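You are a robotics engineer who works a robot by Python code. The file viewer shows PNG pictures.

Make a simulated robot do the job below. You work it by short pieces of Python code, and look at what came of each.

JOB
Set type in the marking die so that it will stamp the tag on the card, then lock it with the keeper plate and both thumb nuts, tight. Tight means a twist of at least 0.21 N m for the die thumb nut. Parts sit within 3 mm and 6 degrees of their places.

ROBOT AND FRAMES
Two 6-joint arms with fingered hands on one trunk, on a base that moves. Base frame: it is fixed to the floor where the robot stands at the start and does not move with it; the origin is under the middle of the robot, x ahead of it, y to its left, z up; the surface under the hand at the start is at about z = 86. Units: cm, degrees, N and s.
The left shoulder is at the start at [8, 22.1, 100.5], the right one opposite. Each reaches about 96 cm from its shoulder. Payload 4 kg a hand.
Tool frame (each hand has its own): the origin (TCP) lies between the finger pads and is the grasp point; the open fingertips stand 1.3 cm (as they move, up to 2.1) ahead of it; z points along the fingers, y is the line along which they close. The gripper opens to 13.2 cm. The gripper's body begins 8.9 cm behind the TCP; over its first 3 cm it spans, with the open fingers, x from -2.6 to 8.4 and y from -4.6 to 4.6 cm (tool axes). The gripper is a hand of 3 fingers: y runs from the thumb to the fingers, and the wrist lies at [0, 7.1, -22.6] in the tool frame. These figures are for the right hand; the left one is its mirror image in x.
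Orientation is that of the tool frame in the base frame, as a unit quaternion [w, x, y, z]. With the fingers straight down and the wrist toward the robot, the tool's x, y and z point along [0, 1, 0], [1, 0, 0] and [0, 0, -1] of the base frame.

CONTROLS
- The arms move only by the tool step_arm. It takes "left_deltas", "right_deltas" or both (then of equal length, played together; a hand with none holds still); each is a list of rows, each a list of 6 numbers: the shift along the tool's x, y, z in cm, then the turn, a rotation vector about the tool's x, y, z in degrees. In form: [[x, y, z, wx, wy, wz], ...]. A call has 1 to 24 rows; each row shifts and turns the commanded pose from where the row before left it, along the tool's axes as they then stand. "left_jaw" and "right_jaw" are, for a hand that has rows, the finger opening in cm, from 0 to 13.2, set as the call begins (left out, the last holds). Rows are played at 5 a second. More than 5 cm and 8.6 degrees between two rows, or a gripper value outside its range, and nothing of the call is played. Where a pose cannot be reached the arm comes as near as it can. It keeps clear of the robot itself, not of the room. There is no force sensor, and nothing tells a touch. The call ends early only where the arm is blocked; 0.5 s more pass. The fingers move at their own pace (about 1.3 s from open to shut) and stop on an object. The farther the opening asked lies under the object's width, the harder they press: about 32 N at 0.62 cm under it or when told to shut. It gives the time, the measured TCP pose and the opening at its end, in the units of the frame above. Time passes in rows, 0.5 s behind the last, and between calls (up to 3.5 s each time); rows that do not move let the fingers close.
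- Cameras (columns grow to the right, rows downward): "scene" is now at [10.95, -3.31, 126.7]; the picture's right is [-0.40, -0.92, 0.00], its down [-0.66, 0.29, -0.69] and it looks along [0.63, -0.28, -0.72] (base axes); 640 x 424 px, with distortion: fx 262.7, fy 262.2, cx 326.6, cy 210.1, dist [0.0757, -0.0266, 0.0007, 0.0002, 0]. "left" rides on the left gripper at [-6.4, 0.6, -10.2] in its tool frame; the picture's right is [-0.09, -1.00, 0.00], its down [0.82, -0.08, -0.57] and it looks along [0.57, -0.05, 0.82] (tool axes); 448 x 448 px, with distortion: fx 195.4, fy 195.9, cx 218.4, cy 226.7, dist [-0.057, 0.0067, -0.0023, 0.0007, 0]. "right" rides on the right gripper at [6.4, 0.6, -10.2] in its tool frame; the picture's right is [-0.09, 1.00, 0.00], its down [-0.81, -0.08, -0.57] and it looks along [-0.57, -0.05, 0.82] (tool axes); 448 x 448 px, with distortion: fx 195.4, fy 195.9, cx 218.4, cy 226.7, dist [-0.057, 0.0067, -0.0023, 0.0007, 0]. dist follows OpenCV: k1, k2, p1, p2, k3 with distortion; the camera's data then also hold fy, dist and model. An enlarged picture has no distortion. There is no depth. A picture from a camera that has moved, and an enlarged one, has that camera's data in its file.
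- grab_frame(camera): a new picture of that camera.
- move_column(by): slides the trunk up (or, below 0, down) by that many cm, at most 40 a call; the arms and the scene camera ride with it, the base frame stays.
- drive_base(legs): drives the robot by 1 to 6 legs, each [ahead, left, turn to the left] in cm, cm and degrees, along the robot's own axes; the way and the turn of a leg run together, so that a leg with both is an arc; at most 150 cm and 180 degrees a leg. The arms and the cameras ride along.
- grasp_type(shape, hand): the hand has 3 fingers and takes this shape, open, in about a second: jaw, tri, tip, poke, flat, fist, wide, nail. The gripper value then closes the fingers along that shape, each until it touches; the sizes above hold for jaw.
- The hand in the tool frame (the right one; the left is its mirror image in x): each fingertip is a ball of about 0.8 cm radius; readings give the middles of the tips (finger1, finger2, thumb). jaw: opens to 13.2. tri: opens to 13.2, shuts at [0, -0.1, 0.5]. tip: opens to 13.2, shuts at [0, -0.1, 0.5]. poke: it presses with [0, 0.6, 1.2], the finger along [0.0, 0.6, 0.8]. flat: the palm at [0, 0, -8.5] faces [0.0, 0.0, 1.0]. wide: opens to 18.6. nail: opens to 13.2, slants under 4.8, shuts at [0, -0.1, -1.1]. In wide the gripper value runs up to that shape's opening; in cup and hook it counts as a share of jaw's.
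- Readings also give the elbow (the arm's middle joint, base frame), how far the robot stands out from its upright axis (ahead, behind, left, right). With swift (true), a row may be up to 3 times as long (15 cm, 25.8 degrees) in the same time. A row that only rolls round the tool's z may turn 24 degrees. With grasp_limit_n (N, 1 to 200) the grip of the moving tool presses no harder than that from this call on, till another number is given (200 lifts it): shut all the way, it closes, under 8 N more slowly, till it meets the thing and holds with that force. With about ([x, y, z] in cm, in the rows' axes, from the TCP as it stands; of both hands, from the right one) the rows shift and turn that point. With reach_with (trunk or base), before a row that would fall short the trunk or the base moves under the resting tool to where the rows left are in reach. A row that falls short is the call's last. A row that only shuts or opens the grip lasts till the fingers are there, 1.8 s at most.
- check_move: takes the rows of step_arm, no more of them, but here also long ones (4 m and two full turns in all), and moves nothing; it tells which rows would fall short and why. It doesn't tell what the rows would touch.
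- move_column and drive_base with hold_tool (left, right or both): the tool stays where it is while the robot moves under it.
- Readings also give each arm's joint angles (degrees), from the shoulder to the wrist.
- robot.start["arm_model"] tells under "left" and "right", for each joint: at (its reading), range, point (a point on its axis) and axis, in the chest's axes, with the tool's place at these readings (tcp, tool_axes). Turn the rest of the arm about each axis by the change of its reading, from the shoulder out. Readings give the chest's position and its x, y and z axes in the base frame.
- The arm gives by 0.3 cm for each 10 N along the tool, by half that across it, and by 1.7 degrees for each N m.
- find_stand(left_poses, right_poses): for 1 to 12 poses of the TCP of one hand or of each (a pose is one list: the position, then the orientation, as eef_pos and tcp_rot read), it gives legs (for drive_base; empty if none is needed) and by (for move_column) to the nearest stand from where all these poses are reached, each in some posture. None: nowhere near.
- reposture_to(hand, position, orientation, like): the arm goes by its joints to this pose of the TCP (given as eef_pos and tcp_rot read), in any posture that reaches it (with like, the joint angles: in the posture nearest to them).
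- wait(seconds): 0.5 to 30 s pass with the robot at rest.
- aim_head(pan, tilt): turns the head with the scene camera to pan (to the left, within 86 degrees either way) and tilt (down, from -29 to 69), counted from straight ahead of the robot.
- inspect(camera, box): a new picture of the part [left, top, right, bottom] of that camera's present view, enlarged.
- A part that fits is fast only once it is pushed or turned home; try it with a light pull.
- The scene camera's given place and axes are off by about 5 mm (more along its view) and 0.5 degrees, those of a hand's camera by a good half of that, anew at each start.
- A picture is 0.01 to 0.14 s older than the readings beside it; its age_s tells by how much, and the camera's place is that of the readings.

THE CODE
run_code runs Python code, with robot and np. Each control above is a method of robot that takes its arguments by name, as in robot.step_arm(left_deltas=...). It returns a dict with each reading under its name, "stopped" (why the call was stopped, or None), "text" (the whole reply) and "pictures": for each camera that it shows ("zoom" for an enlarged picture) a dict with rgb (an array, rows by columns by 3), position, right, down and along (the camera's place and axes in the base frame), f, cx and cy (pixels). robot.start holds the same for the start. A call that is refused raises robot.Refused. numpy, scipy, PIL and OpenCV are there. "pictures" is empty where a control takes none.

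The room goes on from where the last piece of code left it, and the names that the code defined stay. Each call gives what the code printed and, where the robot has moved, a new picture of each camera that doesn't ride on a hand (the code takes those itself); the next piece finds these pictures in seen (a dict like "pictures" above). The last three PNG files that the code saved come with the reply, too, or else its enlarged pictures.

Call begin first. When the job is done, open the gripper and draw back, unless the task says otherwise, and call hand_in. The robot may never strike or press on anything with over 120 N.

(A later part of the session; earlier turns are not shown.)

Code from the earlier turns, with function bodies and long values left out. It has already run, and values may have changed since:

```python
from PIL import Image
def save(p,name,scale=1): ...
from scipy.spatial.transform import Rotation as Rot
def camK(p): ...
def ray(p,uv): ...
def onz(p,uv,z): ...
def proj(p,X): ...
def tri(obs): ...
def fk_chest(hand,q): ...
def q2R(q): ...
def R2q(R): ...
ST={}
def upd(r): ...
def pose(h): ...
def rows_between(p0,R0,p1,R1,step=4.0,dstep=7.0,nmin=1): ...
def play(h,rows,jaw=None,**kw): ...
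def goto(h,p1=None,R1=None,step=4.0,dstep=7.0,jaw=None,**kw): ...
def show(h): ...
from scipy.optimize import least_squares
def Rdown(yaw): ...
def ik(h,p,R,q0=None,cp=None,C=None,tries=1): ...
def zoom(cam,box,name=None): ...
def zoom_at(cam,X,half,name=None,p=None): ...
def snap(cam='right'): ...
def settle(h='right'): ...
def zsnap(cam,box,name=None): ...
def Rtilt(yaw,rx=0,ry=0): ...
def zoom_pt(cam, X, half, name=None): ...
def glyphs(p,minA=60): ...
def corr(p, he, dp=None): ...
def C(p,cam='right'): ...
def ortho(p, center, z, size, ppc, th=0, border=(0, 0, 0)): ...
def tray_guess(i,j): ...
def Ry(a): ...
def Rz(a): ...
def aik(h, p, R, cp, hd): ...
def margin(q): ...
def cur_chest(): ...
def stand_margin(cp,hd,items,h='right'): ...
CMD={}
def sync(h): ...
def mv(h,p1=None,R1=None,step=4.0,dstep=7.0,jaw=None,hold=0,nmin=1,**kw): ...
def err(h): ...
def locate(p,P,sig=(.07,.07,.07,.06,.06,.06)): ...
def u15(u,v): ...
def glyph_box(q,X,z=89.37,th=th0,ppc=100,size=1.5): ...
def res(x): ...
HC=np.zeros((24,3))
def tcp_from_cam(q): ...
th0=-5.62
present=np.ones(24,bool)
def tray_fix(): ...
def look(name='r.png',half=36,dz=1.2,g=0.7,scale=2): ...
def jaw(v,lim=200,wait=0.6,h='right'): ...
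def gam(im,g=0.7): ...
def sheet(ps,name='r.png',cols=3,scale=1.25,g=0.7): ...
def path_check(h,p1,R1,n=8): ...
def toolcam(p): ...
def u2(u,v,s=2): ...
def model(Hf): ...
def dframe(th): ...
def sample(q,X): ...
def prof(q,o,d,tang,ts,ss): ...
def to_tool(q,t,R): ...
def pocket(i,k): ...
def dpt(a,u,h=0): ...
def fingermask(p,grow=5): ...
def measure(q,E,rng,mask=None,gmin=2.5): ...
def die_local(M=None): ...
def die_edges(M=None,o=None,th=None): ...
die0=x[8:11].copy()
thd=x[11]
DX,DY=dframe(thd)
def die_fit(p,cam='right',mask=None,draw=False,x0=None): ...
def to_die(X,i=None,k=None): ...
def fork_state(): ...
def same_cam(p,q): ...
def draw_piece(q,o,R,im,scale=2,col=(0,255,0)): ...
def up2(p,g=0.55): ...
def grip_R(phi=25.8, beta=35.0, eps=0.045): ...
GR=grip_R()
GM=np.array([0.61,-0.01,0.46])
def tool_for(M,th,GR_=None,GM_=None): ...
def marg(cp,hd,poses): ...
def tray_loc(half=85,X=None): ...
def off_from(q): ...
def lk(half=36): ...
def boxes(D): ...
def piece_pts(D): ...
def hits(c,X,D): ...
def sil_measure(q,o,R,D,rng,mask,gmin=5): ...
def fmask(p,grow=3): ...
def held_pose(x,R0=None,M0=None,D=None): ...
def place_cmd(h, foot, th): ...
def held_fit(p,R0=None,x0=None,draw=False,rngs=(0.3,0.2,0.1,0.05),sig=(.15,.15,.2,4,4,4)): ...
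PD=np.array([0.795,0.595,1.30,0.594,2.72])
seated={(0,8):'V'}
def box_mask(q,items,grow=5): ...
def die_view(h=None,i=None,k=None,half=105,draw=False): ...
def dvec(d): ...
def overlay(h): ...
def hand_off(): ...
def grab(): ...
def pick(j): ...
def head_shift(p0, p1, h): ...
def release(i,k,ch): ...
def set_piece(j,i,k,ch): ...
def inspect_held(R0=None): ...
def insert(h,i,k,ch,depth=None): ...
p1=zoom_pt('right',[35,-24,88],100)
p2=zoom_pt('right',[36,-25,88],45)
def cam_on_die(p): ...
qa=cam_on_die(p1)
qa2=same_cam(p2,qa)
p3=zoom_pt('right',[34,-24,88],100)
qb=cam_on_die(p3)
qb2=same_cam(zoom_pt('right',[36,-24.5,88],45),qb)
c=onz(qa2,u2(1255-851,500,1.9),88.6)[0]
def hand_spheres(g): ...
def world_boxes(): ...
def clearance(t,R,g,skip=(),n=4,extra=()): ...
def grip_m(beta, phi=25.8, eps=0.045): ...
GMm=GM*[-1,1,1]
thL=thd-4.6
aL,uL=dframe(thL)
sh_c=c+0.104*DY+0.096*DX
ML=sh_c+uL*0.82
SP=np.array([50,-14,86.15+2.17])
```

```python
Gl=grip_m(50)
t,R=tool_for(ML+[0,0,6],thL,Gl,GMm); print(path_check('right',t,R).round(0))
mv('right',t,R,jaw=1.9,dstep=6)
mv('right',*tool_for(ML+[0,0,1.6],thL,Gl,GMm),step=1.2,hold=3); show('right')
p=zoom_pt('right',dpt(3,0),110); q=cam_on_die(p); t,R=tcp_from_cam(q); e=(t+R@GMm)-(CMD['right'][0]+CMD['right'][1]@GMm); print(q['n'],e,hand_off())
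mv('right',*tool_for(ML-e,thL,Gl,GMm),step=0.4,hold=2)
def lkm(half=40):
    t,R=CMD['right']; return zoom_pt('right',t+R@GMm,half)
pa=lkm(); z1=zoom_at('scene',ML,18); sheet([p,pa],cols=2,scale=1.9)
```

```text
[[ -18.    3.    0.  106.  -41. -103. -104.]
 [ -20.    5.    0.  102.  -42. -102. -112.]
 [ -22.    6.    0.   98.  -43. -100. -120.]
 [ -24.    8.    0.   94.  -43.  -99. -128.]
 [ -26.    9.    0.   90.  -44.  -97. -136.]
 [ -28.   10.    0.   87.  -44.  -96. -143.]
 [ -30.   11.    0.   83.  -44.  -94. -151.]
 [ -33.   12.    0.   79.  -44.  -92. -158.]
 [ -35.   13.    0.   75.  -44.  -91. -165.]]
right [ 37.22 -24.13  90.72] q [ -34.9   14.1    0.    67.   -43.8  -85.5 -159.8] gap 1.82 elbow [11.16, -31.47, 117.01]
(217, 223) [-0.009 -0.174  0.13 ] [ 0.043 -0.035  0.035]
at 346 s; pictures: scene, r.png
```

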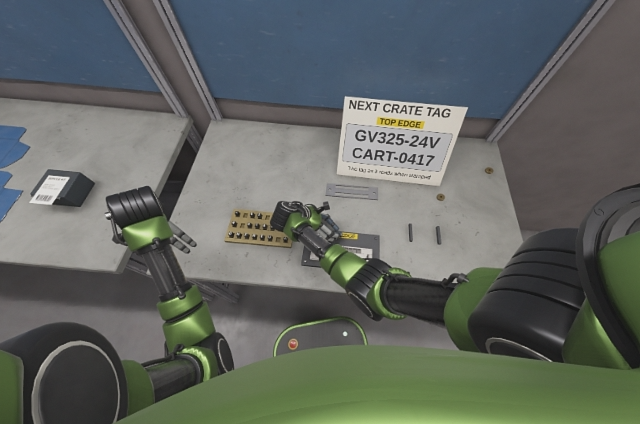

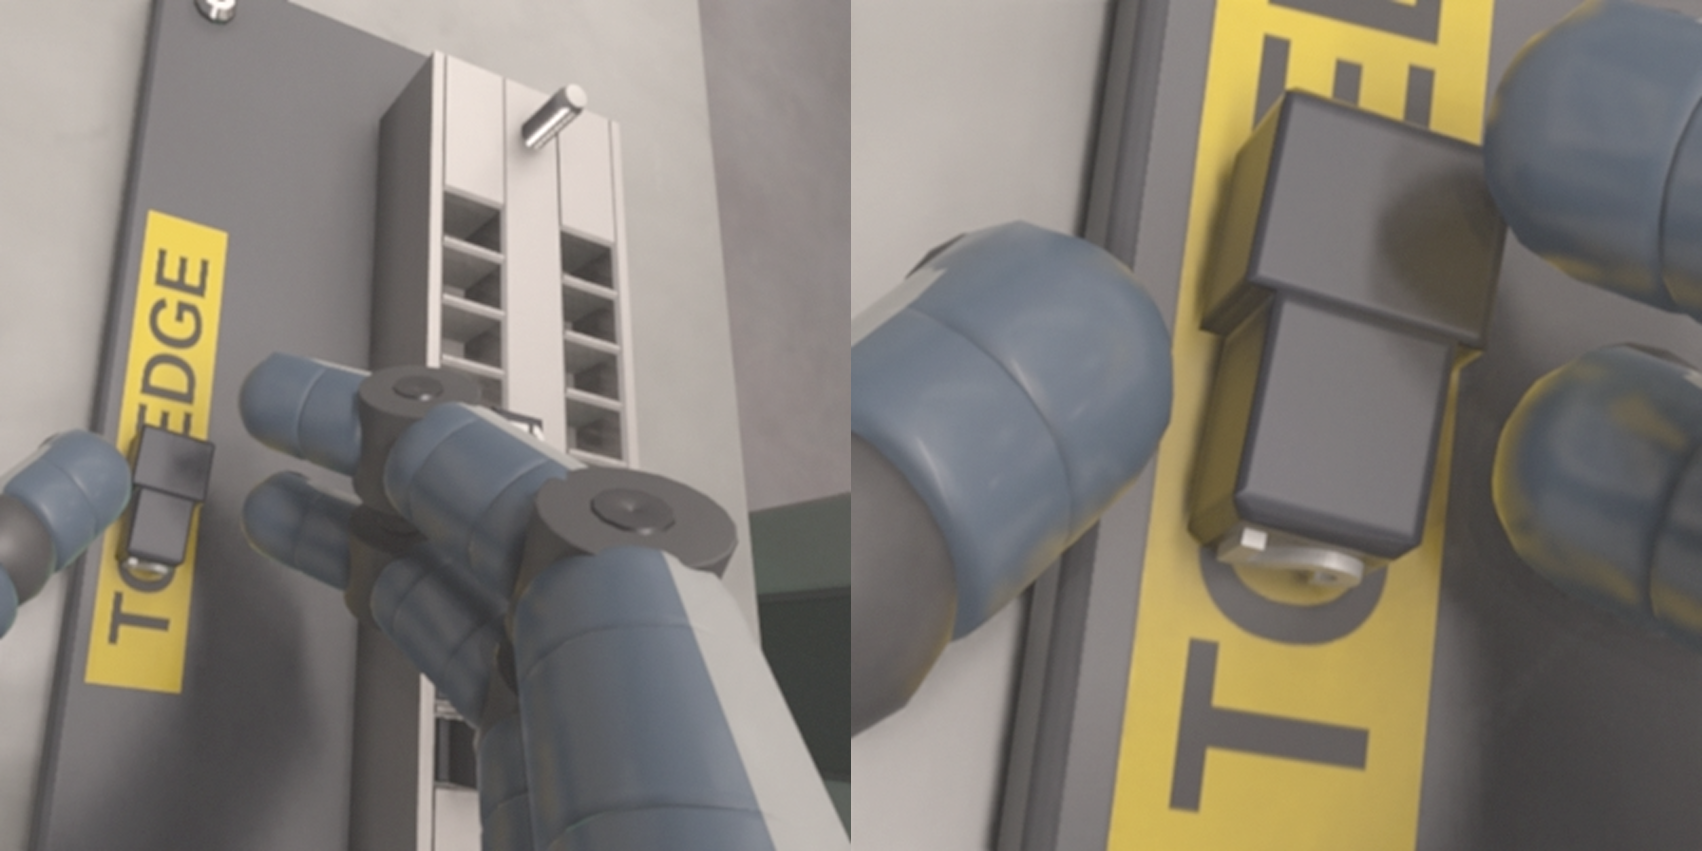

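```python
jaw(1.15,wait=0); ps=[]
print(jaw(0,lim=7,wait=0.5)); ps.append(lkm())
for it in range(3): upd(robot.wait(seconds=1.5)); print(ST['right_finger_gap'],ST['right_fingertips'])
ps.append(lkm())
mv('right',CMD['right'][0]+[0,0,0.5],step=0.25,hold=2); print(ST['right_finger_gap'],ST['right_fingertips'])
for it in range(3): mv('right',hold=10); print(ST['right_finger_gap'],ST['right_fingertips'])
ps.append(lkm()); sheet(ps,scale=1.3)
```

```text
(0.63, [[1.22, 0.75, 0.36], [-1.19, 1.16, 0.48], [0.05, -1.04, 0.23]])
0.63 [[1.22, 0.75, 0.36], [-1.19, 1.16, 0.48], [0.05, -1.04, 0.23]]
0.63 [[1.22, 0.75, 0.36], [-1.19, 1.16, 0.48], [0.05, -1.04, 0.23]]
0.63 [[1.22, 0.75, 0.36], [-1.19, 1.16, 0.48], [0.05, -1.04, 0.23]]
0.57 [[1.15, 0.6, 0.39], [-1.17, 1.09, 0.44], [0.06, -1.08, 0.33]]
0.57 [[1.15, 0.6, 0.39], [-1.17, 1.09, 0.44], [0.06, -1.08, 0.33]]
0.57 [[1.15, 0.6, 0.39], [-1.17, 1.09, 0.44], [0.06, -1.08, 0.33]]
0.57 [[1.15, 0.6, 0.39], [-1.17, 1.09, 0.44], [0.06, -1.08, 0.33]]
at 360 s; pictures: scene, r.png
```

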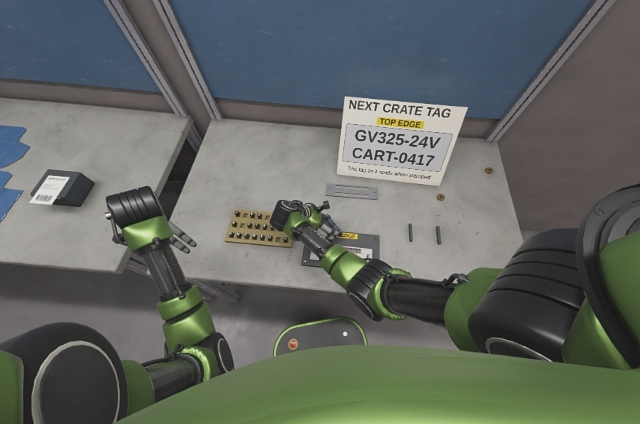

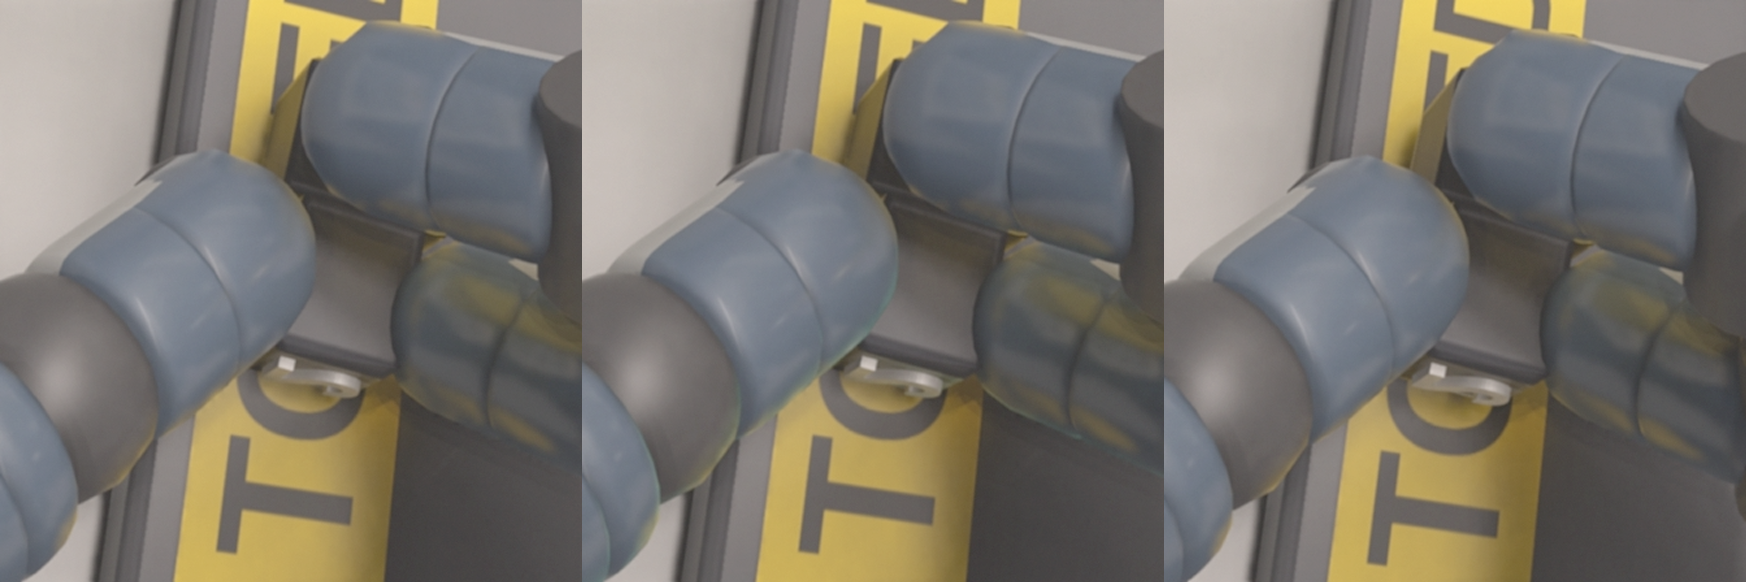

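```python
mv('right',CMD['right'][0]+[0,0,1.5],step=0.5)
mv('right',*tool_for([44,-20,90.4],thL-20,Gl,GMm),step=1.5,dstep=4)
W_=[(thL-20-25*s_,50-83*s_,np.array([44,-20,90.4])*(1-min(1,2*s_))+np.array([50,-14,90.4])*min(1,2*s_)) for s_ in np.linspace(0,1,7)[1:]]
for th_,b_,M_ in W_:
    t,R=tool_for(M_,th_,grip_m(b_),GMm); print(round(th_),round(b_),aik('right',t,R,*cur_chest())[0].round(0),clearance(t,R,0.6,n=2))
```

```text
-34 36 [ -27.   38.    0.   35.  -37.  -79. -136.] [('thumb0', 'table', 3.4), ('f20', 'table', 3.41)]
-39 22 [ -25.   31.    0.   50.  -33.  -76. -132.] [('thumb0', 'table', 3.38), ('f20', 'table', 3.43)]
-43 8 [ -24.   25.    0.   60.  -32.  -70. -124.] [('thumb0', 'table', 3.37), ('f20', 'table', 3.45)]
-47 -5 [ -23.   16.    0.   73.  -32.  -63. -116.] [('f10', 'table', 3.22), ('thumb0', 'table', 3.36)]
-51 -19 [ -23.    8.    0.   80.  -38.  -53. -102.] [('f10', 'table', 2.74), ('thumb0', 'table', 3.35)]
-55 -33 [-24.   2.   0.  82. -51. -44. -80.] [('f10', 'table', 2.3), ('f11', 'table', 2.97)]
at 363 s; pictures: scene
```

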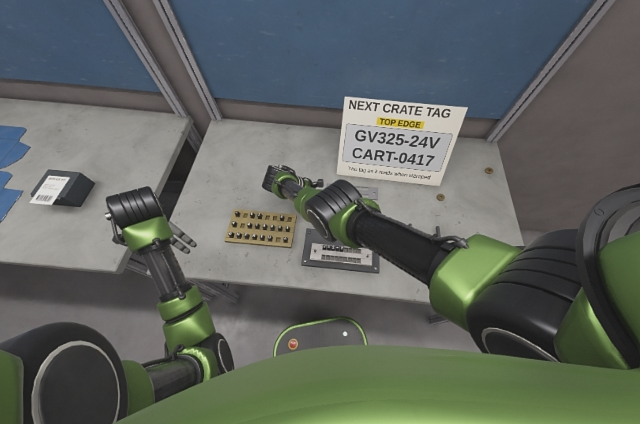

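```python
for th_,b_,M_ in W_: mv('right',*tool_for(M_,th_,grip_m(b_),GMm),step=1.5,dstep=4)
mv('right',hold=2); show('right'); pa=lkm(45)
def scan(spot,G,M0,rg=range(-180,90,10)):
    out=[]
    for t_ in rg:
        s=aik('right',*tool_for(spot,th0+t_,G,M0),*cur_chest())
        out.append('%d:%s'%(t_,int(margin(s[0])) if s else 'x'))
    return ' '.join(out)
for spot in ([50,-14,88.4],[53,-18,88.4],[48,-18,88.4],[56,-12,88.4],[45,-16,88.4]):
    print(spot,'std',scan(spot,GR,GM)); print('   mir',scan(spot,grip_m(-33),GMm))
sheet([pa],cols=1,scale=1.8)
```

```text
right [ 48.62 -15.09  90.68] q [-23.5   0.3   0.   84.4 -48.9 -42.4 -83. ] gap 0.57 elbow [4.91, -38.25, 115.11]
[50, -14, 88.4] std -180:x -170:x -160:x -150:x -140:x -130:x -120:14 -110:14 -100:15 -90:19 -80:23 -70:29 -60:35 -50:42 -40:48 -30:55 -20:60 -10:64 0:56 10:40 20:25 30:11 40:-1 50:-1 60:10 70:x 80:x
   mir -180:x -170:x -160:x -150:x -140:x -130:x -120:x -110:18 -100:24 -90:31 -80:40 -70:50 -60:61 -50:69 -40:68 -30:55 -20:18 -10:-2 0:17 10:30 20:40 30:43 40:15 50:x 60:x 70:x 80:x
[53, -18, 88.4] std -180:x -170:x -160:x -150:x -140:x -130:x -120:16 -110:16 -100:18 -90:22 -80:27 -70:33 -60:39 -50:46 -40:52 -30:58 -20:62 -10:64 0:48 10:33 20:18 30:4 40:-6 50:5 60:x 70:x 80:x
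   mir -180:x -170:x -160:x -150:x -140:x -130:x -120:8 -110:22 -100:28 -90:36 -80:46 -70:56 -60:67 -50:69 -40:69 -30:37 -20:1 -10:8 0:24 10:36 20:45 30:19 40:x 50:x 60:x 70:x 80:x
[48, -18, 88.4] std -180:x -170:x -160:x -150:6 -140:9 -130:7 -120:8 -110:10 -100:13 -90:17 -80:23 -70:29 -60:35 -50:42 -40:49 -30:55 -20:60 -10:63 0:51 10:35 20:21 30:8 40:-4 50:0 60:9 70:19 80:16
   mir -180:x -170:x -160:x -150:x -140:x -130:9 -120:11 -110:16 -100:23 -90:32 -80:41 -70:52 -60:63 -50:62 -40:62 -30:44 -20:7 -10:3 0:20 10:31 20:40 30:48 40:42 50:14 60:x 70:x 80:x
[56, -12, 88.4] std -180:x -170:x -160:x -150:x -140:x -130:x -120:x -110:x -100:x -90:20 -80:31 -70:35 -60:41 -50:47 -40:53 -30:58 -20:58 -10:56 0:52 10:39 20:22 30:5 40:x 50:x 60:x 70:x 80:x
   mir -180:x -170:x -160:x -150:x -140:x -130:x -120:x -110:x -100:x -90:24 -80:45 -70:54 -60:59 -50:62 -40:63 -30:56 -20:15 -10:3 0:24 10:39 20:10 30:x 40:x 50:x 60:x 70:x 80:x
[45, -16, 88.4] std -180:x -170:x -160:x -150:9 -140:6 -130:5 -120:5 -110:7 -100:10 -90:14 -80:20 -70:26 -60:32 -50:39 -40:46 -30:53 -20:58 -10:61 0:56 10:40 20:26 30:12 40:0 50:-5 60:4 70:14 80:24
   mir -180:x -170:x -160:x -150:x -140:x -130:5 -120:7 -110:12 -100:19 -90:27 -80:37 -70:47 -60:59 -50:60 -40:59 -30:56 -20:19 -10:-3 0:15 10:27 20:36 30:44 40:45 50:39 60:13 70:x 80:x
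at 372 s; pictures: scene, r.png
```

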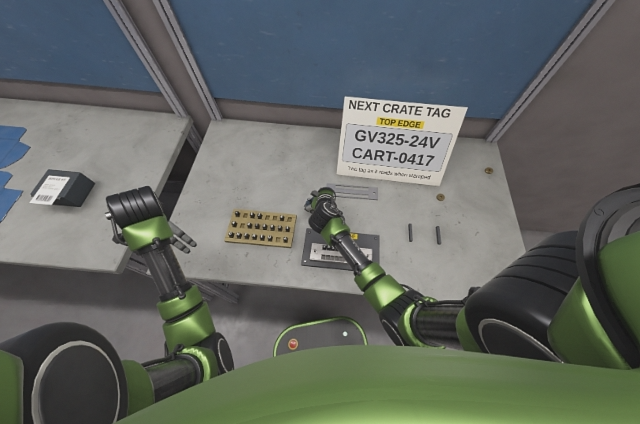

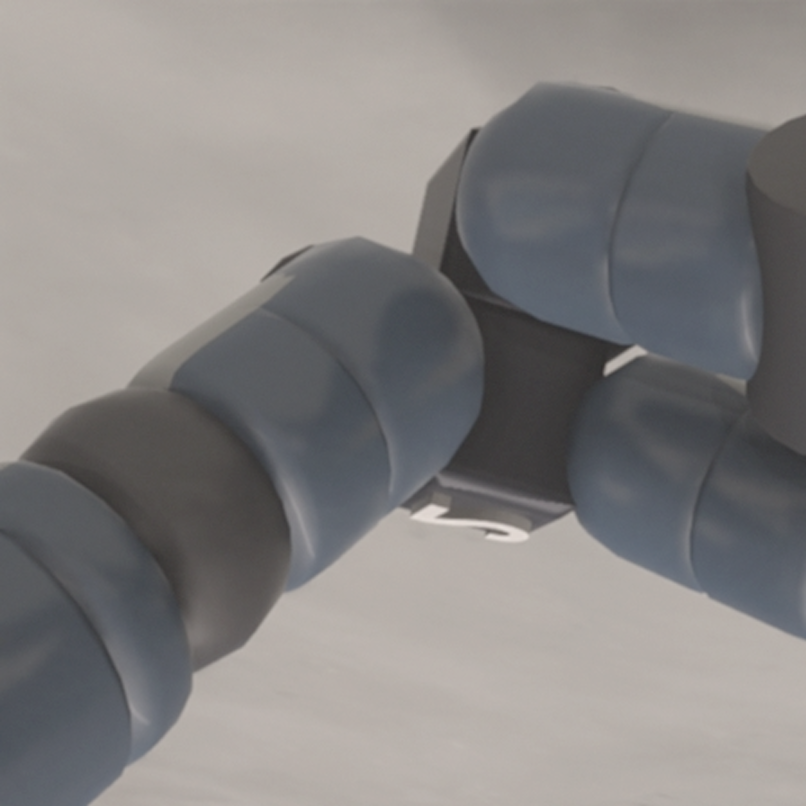

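```python
SPOT=np.array([50.,-14]); ZT=86.15
Gs=grip_m(-33)
mv('right',*tool_for(np.r_[SPOT,90.0],th0-70,Gs,GMm),dstep=4,hold=2)
mv('left',[44,12,102],Rdown(205)); mv('left',[50,4,93],Rdown(190),hold=2)
def off_m(M0): t,R=pose('right'); t0,R0=CMD['right']; return (t+R@M0)-(t0+R0@M0)
e=off_m(GMm); print(e)
mv('right',*tool_for(np.r_[SPOT,ZT+2.6]-e,th0-70,Gs,GMm),step=0.5,hold=2); e=(e+off_m(GMm))/2; print(e)
X=np.r_[SPOT,ZT+1.3]
pa=zoom_pt('left',X,30)
mv('right',*tool_for(np.r_[SPOT,ZT+2.2]-e,th0-70,Gs,GMm),step=0.15,hold=2); print(off_m(GMm))
pb=zoom_pt('left',X,30); pc=lkm(45)
sheet([pa,pb,pc],scale=1.3)
```

```text
[-0.924 -0.39   0.198]
[-0.836 -0.406  0.117]
[-0.9   -0.416  0.115]
at 380 s; pictures: scene, r.png
```

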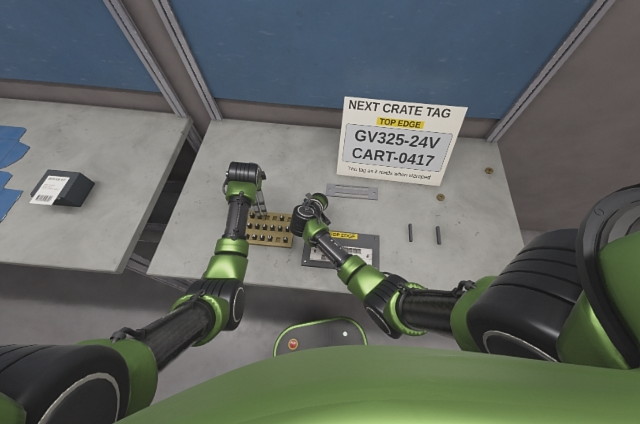

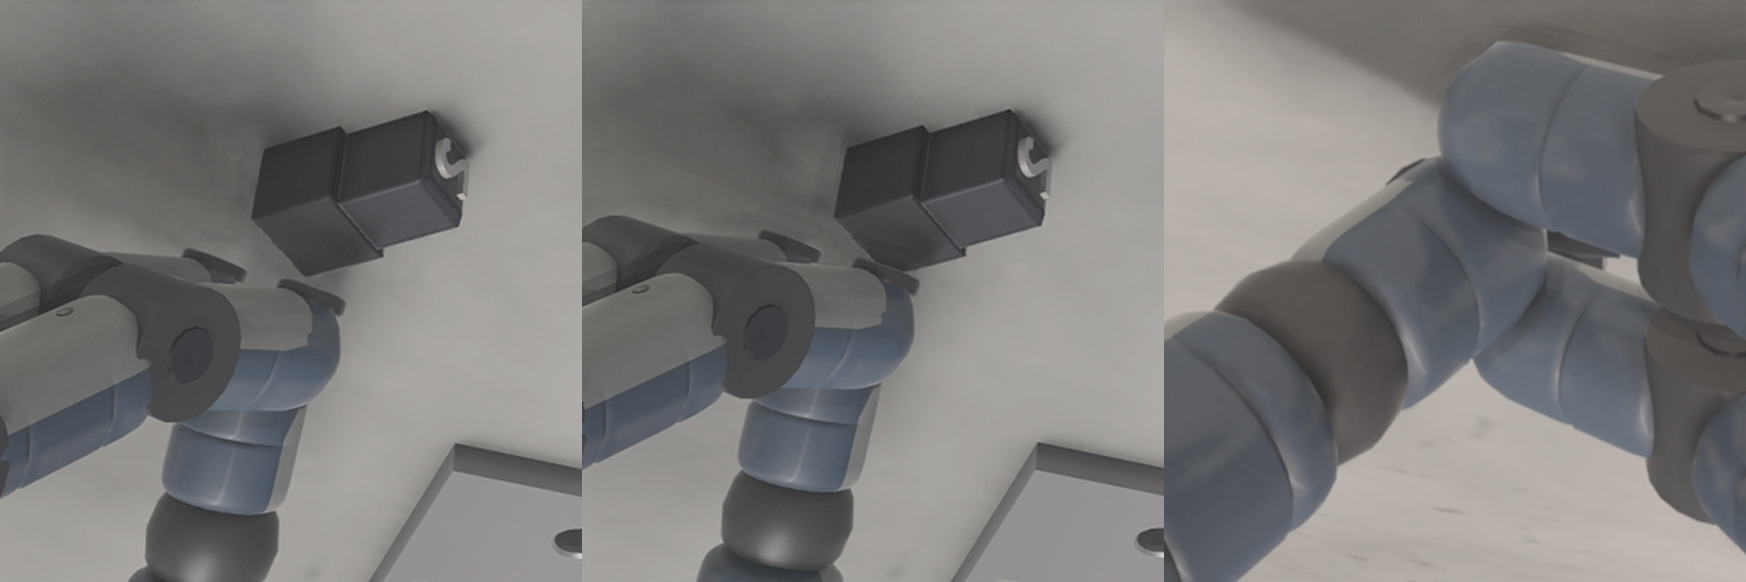

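```python
def resync(h='right',n=4):
    # re-estimate the commanded pose from several readings
    es=[];Rs=[]
    for i_ in range(n):
        t,R=CMD[h]; d=np.array([0,0,0.3 if i_%2==0 else -0.3])
        play(h,rows_between(t,R,t+d,R)+[[0.]*6]*2); CMD[h]=(t+d,R); es.append(err(h))
    e=np.mean(es,axis=0); t,R=CMD[h]; CMD[h]=(t+e[:3],Rot.from_rotvec(np.radians(e[3:])).as_matrix()@R); return e
def mv(h,p1=None,R1=None,step=4.0,dstep=7.0,jaw=None,hold=0,nmin=1,tol=0.7,**kw):
    p0,R0=CMD[h]
    p1=p0 if p1 is None else np.array(p1,float); R1=R0 if R1 is None else R1
    rows=rows_between(p0,R0,p1,R1,step,dstep,nmin)+[[0.]*6]*hold
    r=play(h,rows,jaw,**kw)
    CMD[h]=(p1,R1); e=err(h)
    if r.get('stopped') or np.abs(e[:3]).max()>tol or np.abs(e[3:]).max()>3:
        print('OFF',e); print(r['text']); sync(h); raise RuntimeError('move fell short')
    return r
t,R=CMD['right']; play('right',rows_between(t,R,t+[0,0,6],R,step=1.5)); sync('right'); print(resync())
print(err('left')); sync('left'); mv('left',[44,12,104],Rdown(205)); mv('left',[30,24,106],Rdown(235))
mv('right',*tool_for([47,-10,96],th0),jaw=1.55,grasp_limit_n=200); print(resync())
j=6; Mt=np.r_[HC[j,:2],88.8]
mv('right',*tool_for(Mt+[0,0,4],th0)); mv('right',*tool_for(Mt+[0,0,1.5],th0),step=1.2,hold=3)
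q,nn=tray_loc(); e,er=off_from(q); print(nn,e,er,hand_off()); e=(2*e+hand_off())/3
mv('right',*tool_for(Mt-e,th0),step=0.5,hold=2); p0=lk()
hN=dict(o=held_pose(np.zeros(6))[0],R=GR)
jaw(1.1,wait=0); print(jaw(0,lim=7,wait=0.5)); p1=lk(); print(head_shift(p0,p1,hN))
mv('right',CMD['right'][0]+[0,0,0.4],step=0.2,hold=1); ps=[p0,p1,lk()]
for it in range(8):
    play('right',[[0.3,0,0,0,0,0],[-0.3,0,0,0,0,0]]*0+[[*(CMD['right'][1].T@[0,0,d_]).tolist(),0,0,0] for d_ in [.1,.1,-.1,-.1]*4]); p=lk()
    print(ST['clock'],head_shift(ps[2],p,hN),ST['right_fingertips'])
ps.append(p); sheet(ps,cols=4,scale=1)
```

```text
[ 0.155 -0.015  0.03   0.     0.     0.   ]
[-0.24  -0.1    0.     0.176 -0.147  0.227]
[-0.027  0.047  0.103  0.104 -0.082 -0.211]
4 [ 0.031  0.161 -0.342] [0.087 0.159 0.412] [ 0.089 -0.117 -0.244]
(0.33, [[1.21, 1.31, 0.62], [-1.25, 0.32, 0.34], [0.0, -0.85, 0.41]])
[35 -9]
401.6 [-9  0] [[1.26, 1.18, 0.52], [-1.25, 0.32, 0.34], [-0.04, -0.93, 0.39]]
405.3 [-17   0] [[1.24, 1.11, 0.51], [-1.25, 0.32, 0.34], [-0.02, -1.0, 0.48]]
408.8 [-14   2] [[1.24, 1.11, 0.51], [-1.25, 0.32, 0.34], [0.01, -1.02, 0.33]]
412.3 [-13   2] [[1.24, 1.11, 0.51], [-1.25, 0.32, 0.34], [0.01, -1.02, 0.33]]
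415.8 [-13   2] [[1.24, 1.11, 0.51], [-1.25, 0.32, 0.34], [0.01, -1.02, 0.33]]
419.4 [-13   2] [[1.24, 1.11, 0.51], [-1.25, 0.32, 0.34], [0.01, -1.02, 0.33]]
422.8 [-14   2] [[1.24, 1.11, 0.51], [-1.25, 0.32, 0.34], [0.01, -1.02, 0.33]]
426.5 [-13   2] [[1.24, 1.11, 0.51], [-1.25, 0.32, 0.34], [0.01, -1.02, 0.33]]
at 426 s; pictures: scene, r.png
```

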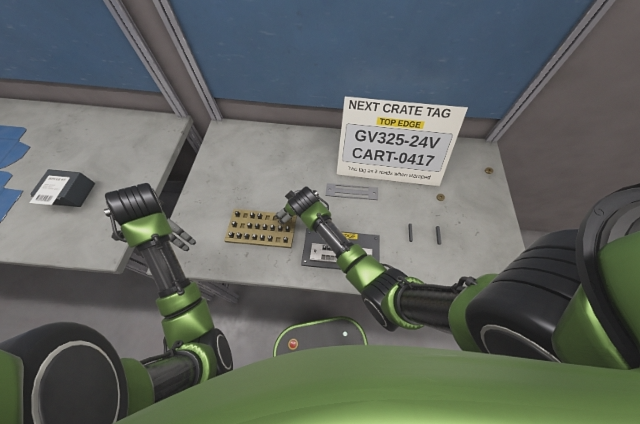

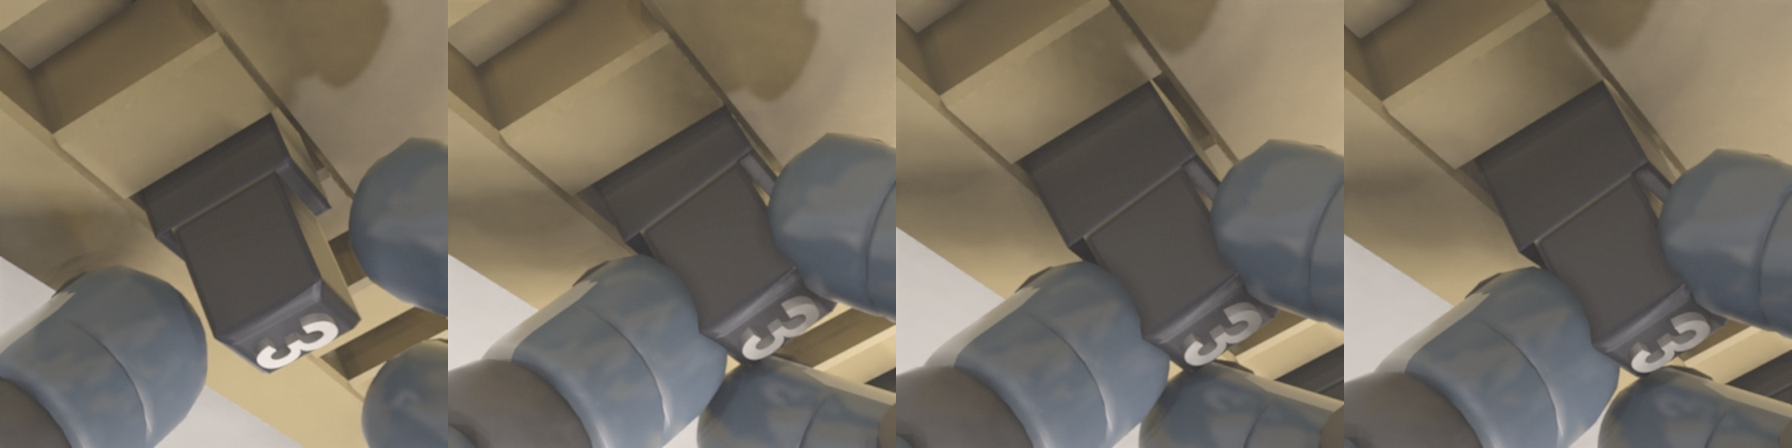

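```python
mv('right',CMD['right'][0]-[0,0,0.4],step=0.2,hold=1); print(jaw(1.55)); p0=lk()
jaw(1.1,wait=0); print(jaw(0.5,lim=7,wait=0.5)); p1=lk(); print(head_shift(p0,p1,hN))
mv('right',CMD['right'][0]+[0,0,0.55],step=0.2,hold=1); ps=[p0,p1,lk()]
for it in range(10):
    if it in (6,7): mv('left',CMD['left'][0]+[0,0,2 if it==6 else -2],step=0.2)
    else: play('right',[[*(CMD['right'][1].T@[0,0,d_]).tolist(),0,0,0] for d_ in [.1,.1,-.1,-.1]*4])
    p=lk(); print(ST['clock'],head_shift(ps[2],p,hN),ST['right_fingertips'])
ps.append(p); sheet(ps,cols=4,scale=1)
```

```text
(1.5, [[1.31, 1.6, 0.49], [-1.17, 1.57, 0.52], [-0.03, -1.54, 0.4]])
(0.81, [[1.11, 1.19, 0.52], [-1.19, 0.87, 0.28], [-0.1, -1.17, 0.34]])
[11 -5]
435.5 [0 0] [[1.11, 1.19, 0.52], [-1.19, 0.72, 0.29], [-0.1, -1.17, 0.34]]
439.0 [-2  1] [[1.11, 1.19, 0.52], [-1.19, 0.72, 0.29], [-0.1, -1.17, 0.34]]
442.4 [-4  1] [[1.2, 1.13, 0.51], [-1.19, 0.72, 0.29], [-0.1, -1.17, 0.34]]
445.8 [-4  1] [[1.2, 1.13, 0.51], [-1.19, 0.72, 0.29], [-0.1, -1.17, 0.34]]
449.4 [-4  1] [[1.2, 1.13, 0.51], [-1.19, 0.72, 0.29], [-0.1, -1.17, 0.34]]
453.1 [-4  1] [[1.2, 1.13, 0.51], [-1.19, 0.72, 0.29], [-0.1, -1.17, 0.34]]
455.6 [-4  1] [[1.2, 1.13, 0.51], [-1.19, 0.72, 0.29], [-0.1, -1.17, 0.34]]
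457.9 [-4  1] [[1.2, 1.13, 0.51], [-1.19, 0.72, 0.29], [-0.1, -1.17, 0.34]]
461.4 [-4  0] [[1.2, 1.13, 0.51], [-1.19, 0.72, 0.29], [-0.1, -1.17, 0.34]]
464.9 [-4  0] [[1.2, 1.13, 0.51], [-1.19, 0.72, 0.29], [-0.1, -1.17, 0.34]]
at 465 s; pictures: scene, r.png
```

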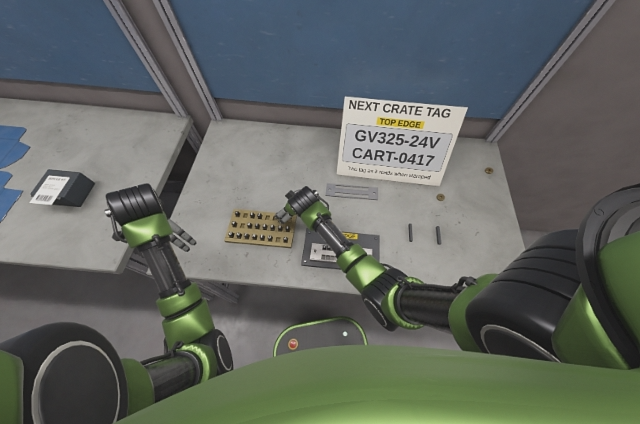

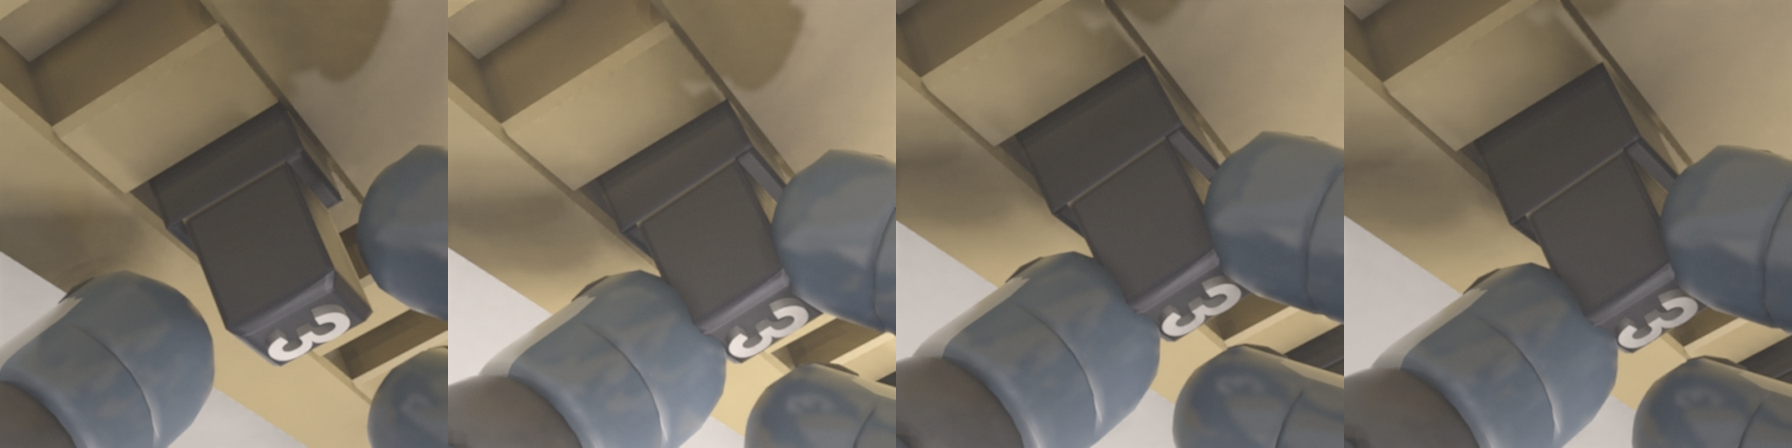

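```python
mv('right',CMD['right'][0]-[0,0,0.55],step=0.2,hold=1); print(jaw(1.55))
mv('right',CMD['right'][0]+[0,0,6],step=1.2)
def grab():
    jaw(1.1,wait=0); jaw(0.5,lim=7,wait=0.5)
mv('right',[50,-12,95],Rdown(150),jaw=4,hold=3); print(err('right'))
pa=zoom_pt('right',[51.5,-13,87],45)
mv('right',[54,-14,95],Rdown(110),hold=3); print(err('right'))
pb=zoom_pt('right',[51.5,-13,87],45)
sheet([ortho(C(p_),[51.5,-13],ZT+1.2,(7,7),110,0) for p_ in (pa,pb)],cols=2,scale=1)
```

```text
(1.66, [[1.2, 1.65, 0.49], [-1.18, 1.51, 0.48], [0.03, -1.64, 0.34]])
[-0.02   0.04   0.01   0.24   0.271  0.257]
[-0.08   0.08  -0.09  -0.246  0.073  0.169]
at 473 s; pictures: scene, r.png
```

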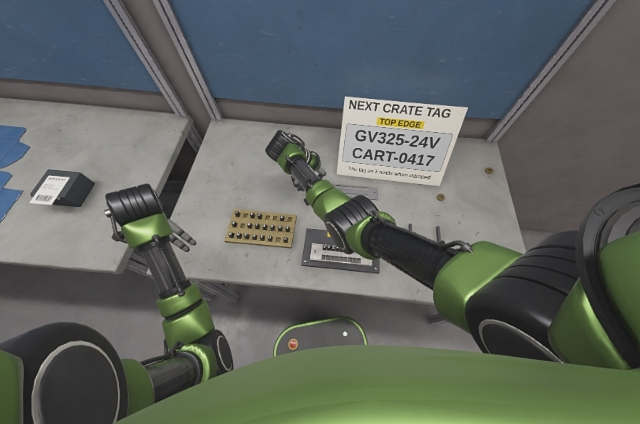

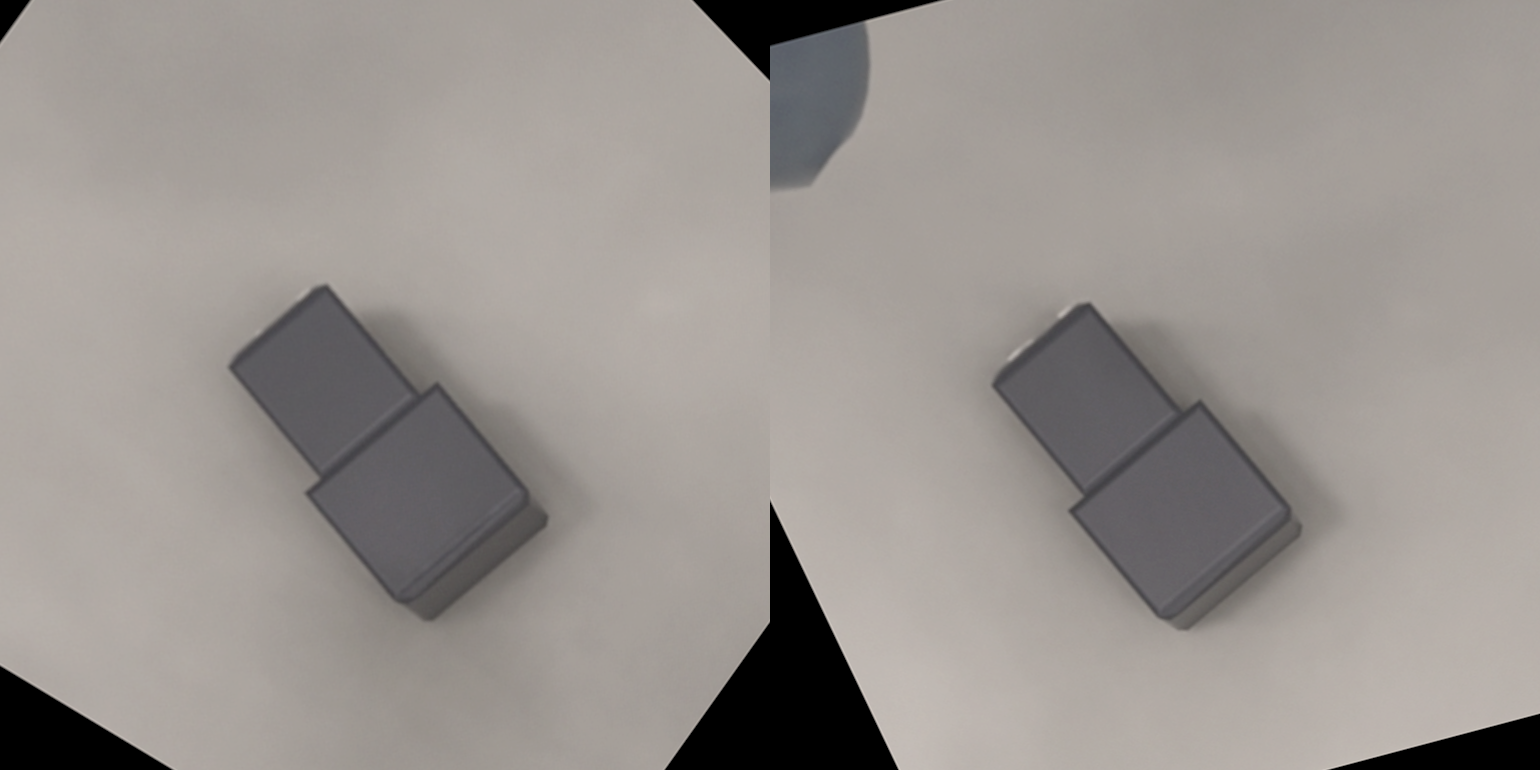

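```python
def sil_fit_world(pics,o0,R0,rngs=(0.35,0.15,0.06)):
    # a piece at rest on the bench: solve its x, y and turn for each picture
    out=[]; P=piece_pts(PD)[0]
    for p in pics:
        q=C(p); x=np.zeros(3); mask=fmask(p)
        ps_=lambda x:(o0+[x[0],x[1],0],Rz(np.radians(x[2]))@R0)
        for rng in rngs:
            I,U,N=sil_measure(q,*ps_(x),PD,rng,mask,gmin=3)
            def rr(x): o,R=ps_(x); return ((proj(q,P[I]@R.T+o)-U)*N).sum(1)
            x=least_squares(lambda x:np.r_[rr(x),x/[1,1,20]],x,loss='soft_l1').x
        out.append(np.r_[x,len(I),np.sqrt(np.mean(rr(x)**2))])
    return np.array(out)
def lying(shoulder_xy,th):
    a_,u_=dframe(th); R=np.array([a_,[0,0,-1.],u_]).T
    return np.r_[shoulder_xy,ZT+0.6]-u_*1.3,R
thL=-50.5; o0,R0=lying([50.93,-12.85],thL); print(np.linalg.det(R0))
Mt=o0+R0@[0,0,2.0]; Mt[2]=ZT+0.8
mv('right',*tool_for(Mt+[0,0,6],thL),jaw=1.9); mv('right',*tool_for(Mt+[0,0,2.2],thL),step=1.2,hold=3); show('right')
pc=zoom_pt('right',Mt,45); F=sil_fit_world([pa,pb,pc],o0,R0); print(F,hand_off())
d=F[:,:3].mean(0); o0=o0+[d[0],d[1],0]; R0=Rz(np.radians(d[2]))@R0; thL+=d[2]
Mt=o0+R0@[0,0,2.0]; Mt[2]=ZT+0.8; e=hand_off()
mv('right',*tool_for(Mt+[0,0,0.4]-e,thL),step=0.6,hold=2); e=(e+hand_off())/2
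mv('right',*tool_for(Mt-e,thL),step=0.2,hold=2); print(e,hand_off())
def lk0(half=36): t,R=CMD['right']; return zoom_pt('right',t+R@GM,half)
p0=lk0(); grab(); print(ST['right_fingertips']); p1=lk0()
mv('right',CMD['right'][0]+[0,0,0.6],step=0.2,hold=2); p2=lk0(); sheet([p0,p1,p2],scale=1.3)
```

```text
1.0000000000000002
right [ 51.86 -12.47  89.64] q [-23.7  13.1   0.   72.2 -33.4 -69.7 -52.7] gap 1.88 elbow [11.99, -33.87, 116.75]
[[ 0.084 -0.045  0.45  70.     0.58 ]
 [-0.05   0.032  0.686 54.     0.938]
 [-0.244 -0.081  0.144 38.     1.121]] [ 0.061  0.023 -0.194]
[ 0.031 -0.011 -0.211] [-0.079 -0.103  0.075]
[[1.18, 1.26, 0.42], [-1.25, 0.69, 0.29], [-0.08, -1.11, 0.28]]
at 482 s; pictures: scene, r.png
```

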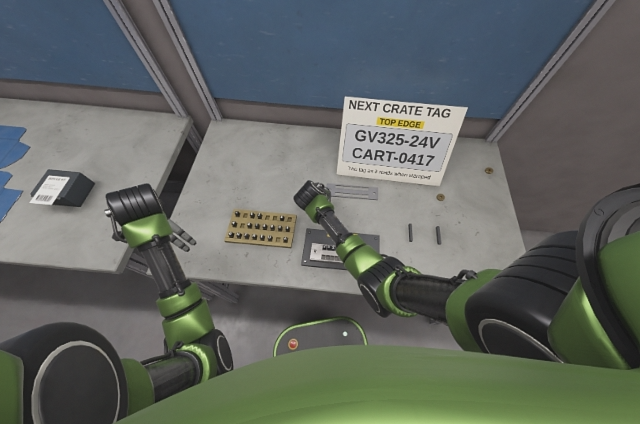

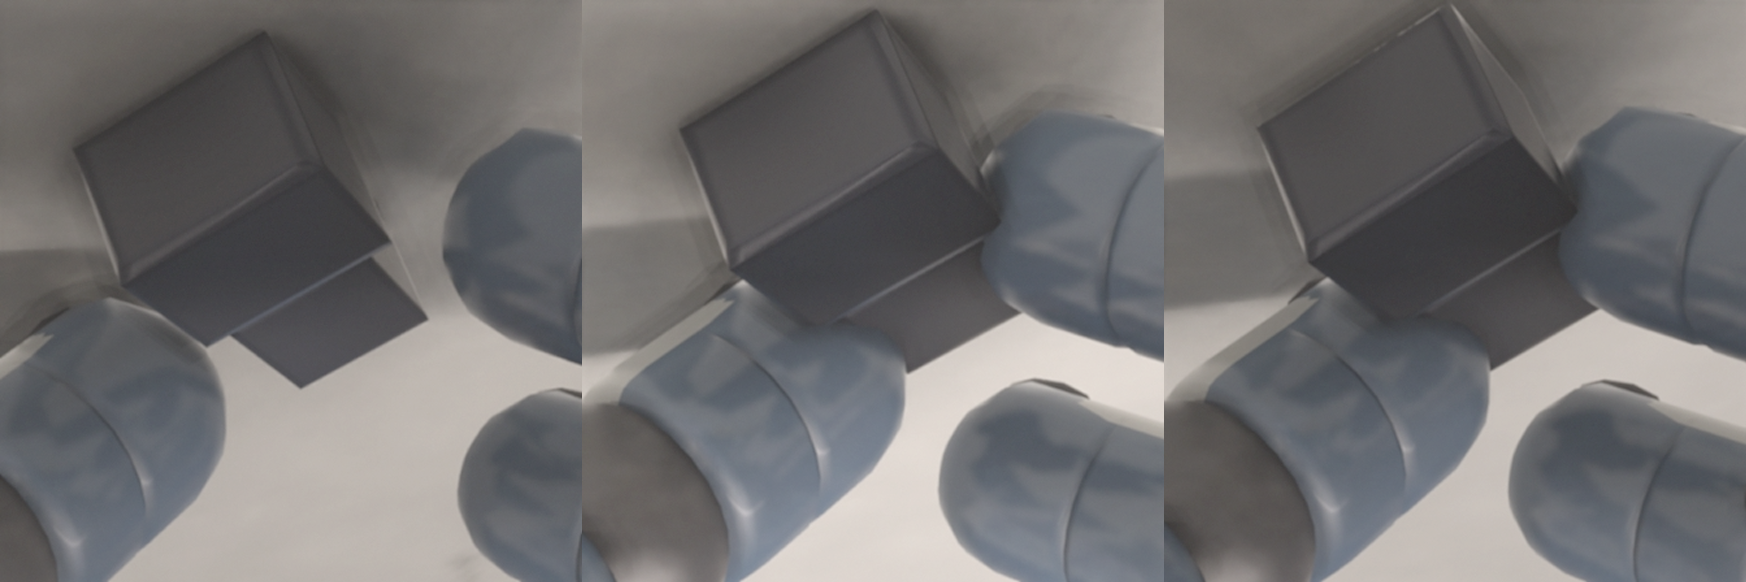

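```python
z_=Mt[2]+0.7
for s_ in (0.33,0.66,1.0):
    M_=np.r_[Mt[:2]*(1-s_)+np.array([44.5,-20])*s_,z_]; mv('right',*tool_for(M_,thL*(1-s_)+5*s_),step=1.5,dstep=4)
mv('right',hold=2); p=lk0(40); print(ST['right_fingertips'],hand_off())
RL=GR@np.array([[1,0,0],[0,0,-1.],[0,1,0]]).T
qt=toolcam(p); P_=piece_pts(PD)[0]; x=np.array([0,0,-0.3,0,0,0.])
def lp(x): R=RL@Rot.from_rotvec(np.radians(x[3:])).as_matrix(); return GM+GR@x[:3]-R@[0,0,2.0],R
for rng in (0.35,0.2,0.1,0.05):
    I,U,N=sil_measure(qt,*lp(x),PD,rng,fmask(p),gmin=2)
    rr=lambda x:((proj(qt,P_[I]@lp(x)[1].T+lp(x)[0])-U)*N).sum(1)
    x=least_squares(lambda x:np.r_[rr(x),x/[.2,.3,.4,5,5,5]],x,loss='soft_l1').x
print(x,len(I),np.sqrt(np.mean(rr(x)**2))); o,R=lp(x)
Image.fromarray(draw_piece(qt,o+R@[0,0,1.3],R,up2(p))).save('r.png')
```

```text
[[1.19, 1.15, 0.47], [-1.17, 0.57, 0.27], [-0.08, -1.11, 0.28]] [-0.01  -0.038 -0.075]
[ 0.161  0.239 -0.301  8.431  4.494 -6.501] 14 1.2110023853310687
at 488 s; pictures: scene, r.png
```

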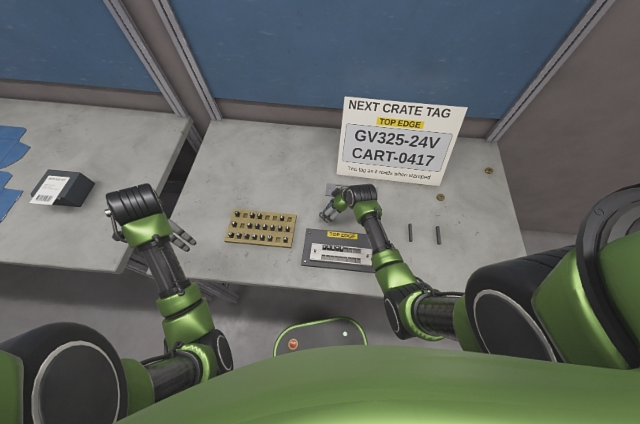

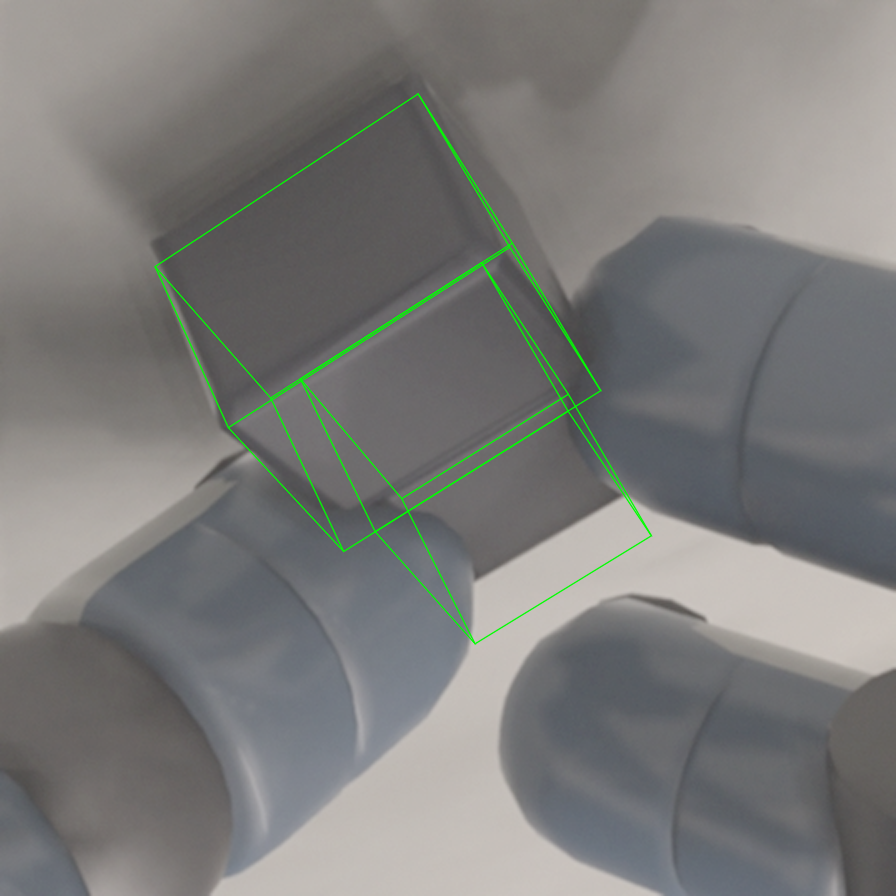

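```python
mv('right',CMD['right'][0]+[0,0,2.0],step=0.7,hold=2); p=lk0(40); qt=toolcam(p)
x=np.array([0,0.1,-0.45,0,0,0.])
for rng in (0.3,0.2,0.1,0.05):
    I,U,N=sil_measure(qt,*lp(x),PD,rng,fmask(p),gmin=2)
    rr=lambda x:((proj(qt,P_[I]@lp(x)[1].T+lp(x)[0])-U)*N).sum(1)
    x=least_squares(lambda x:np.r_[rr(x),(x-[0,0,-.4,0,0,0])/[.2,.3,.4,5,5,5]],x,loss='soft_l1').x
print(x,len(I),np.sqrt(np.mean(rr(x)**2))); o,R=lp(x)
v=draw_piece(qt,o+R@[0,0,1.3],R,up2(p))
im=ortho(qa,dpt(4,11),87.4,(896/70,896/70),70,thd)
sheet([v,im],cols=2,scale=1,g=1)
mv('right',CMD['right'][0]-[0,0,1.0],step=0.7)
```

```text
[-0.009  0.212 -0.651 -0.989 -1.388 -0.64 ] 36 0.781308506140222
at 490 s; pictures: scene, r.png
```

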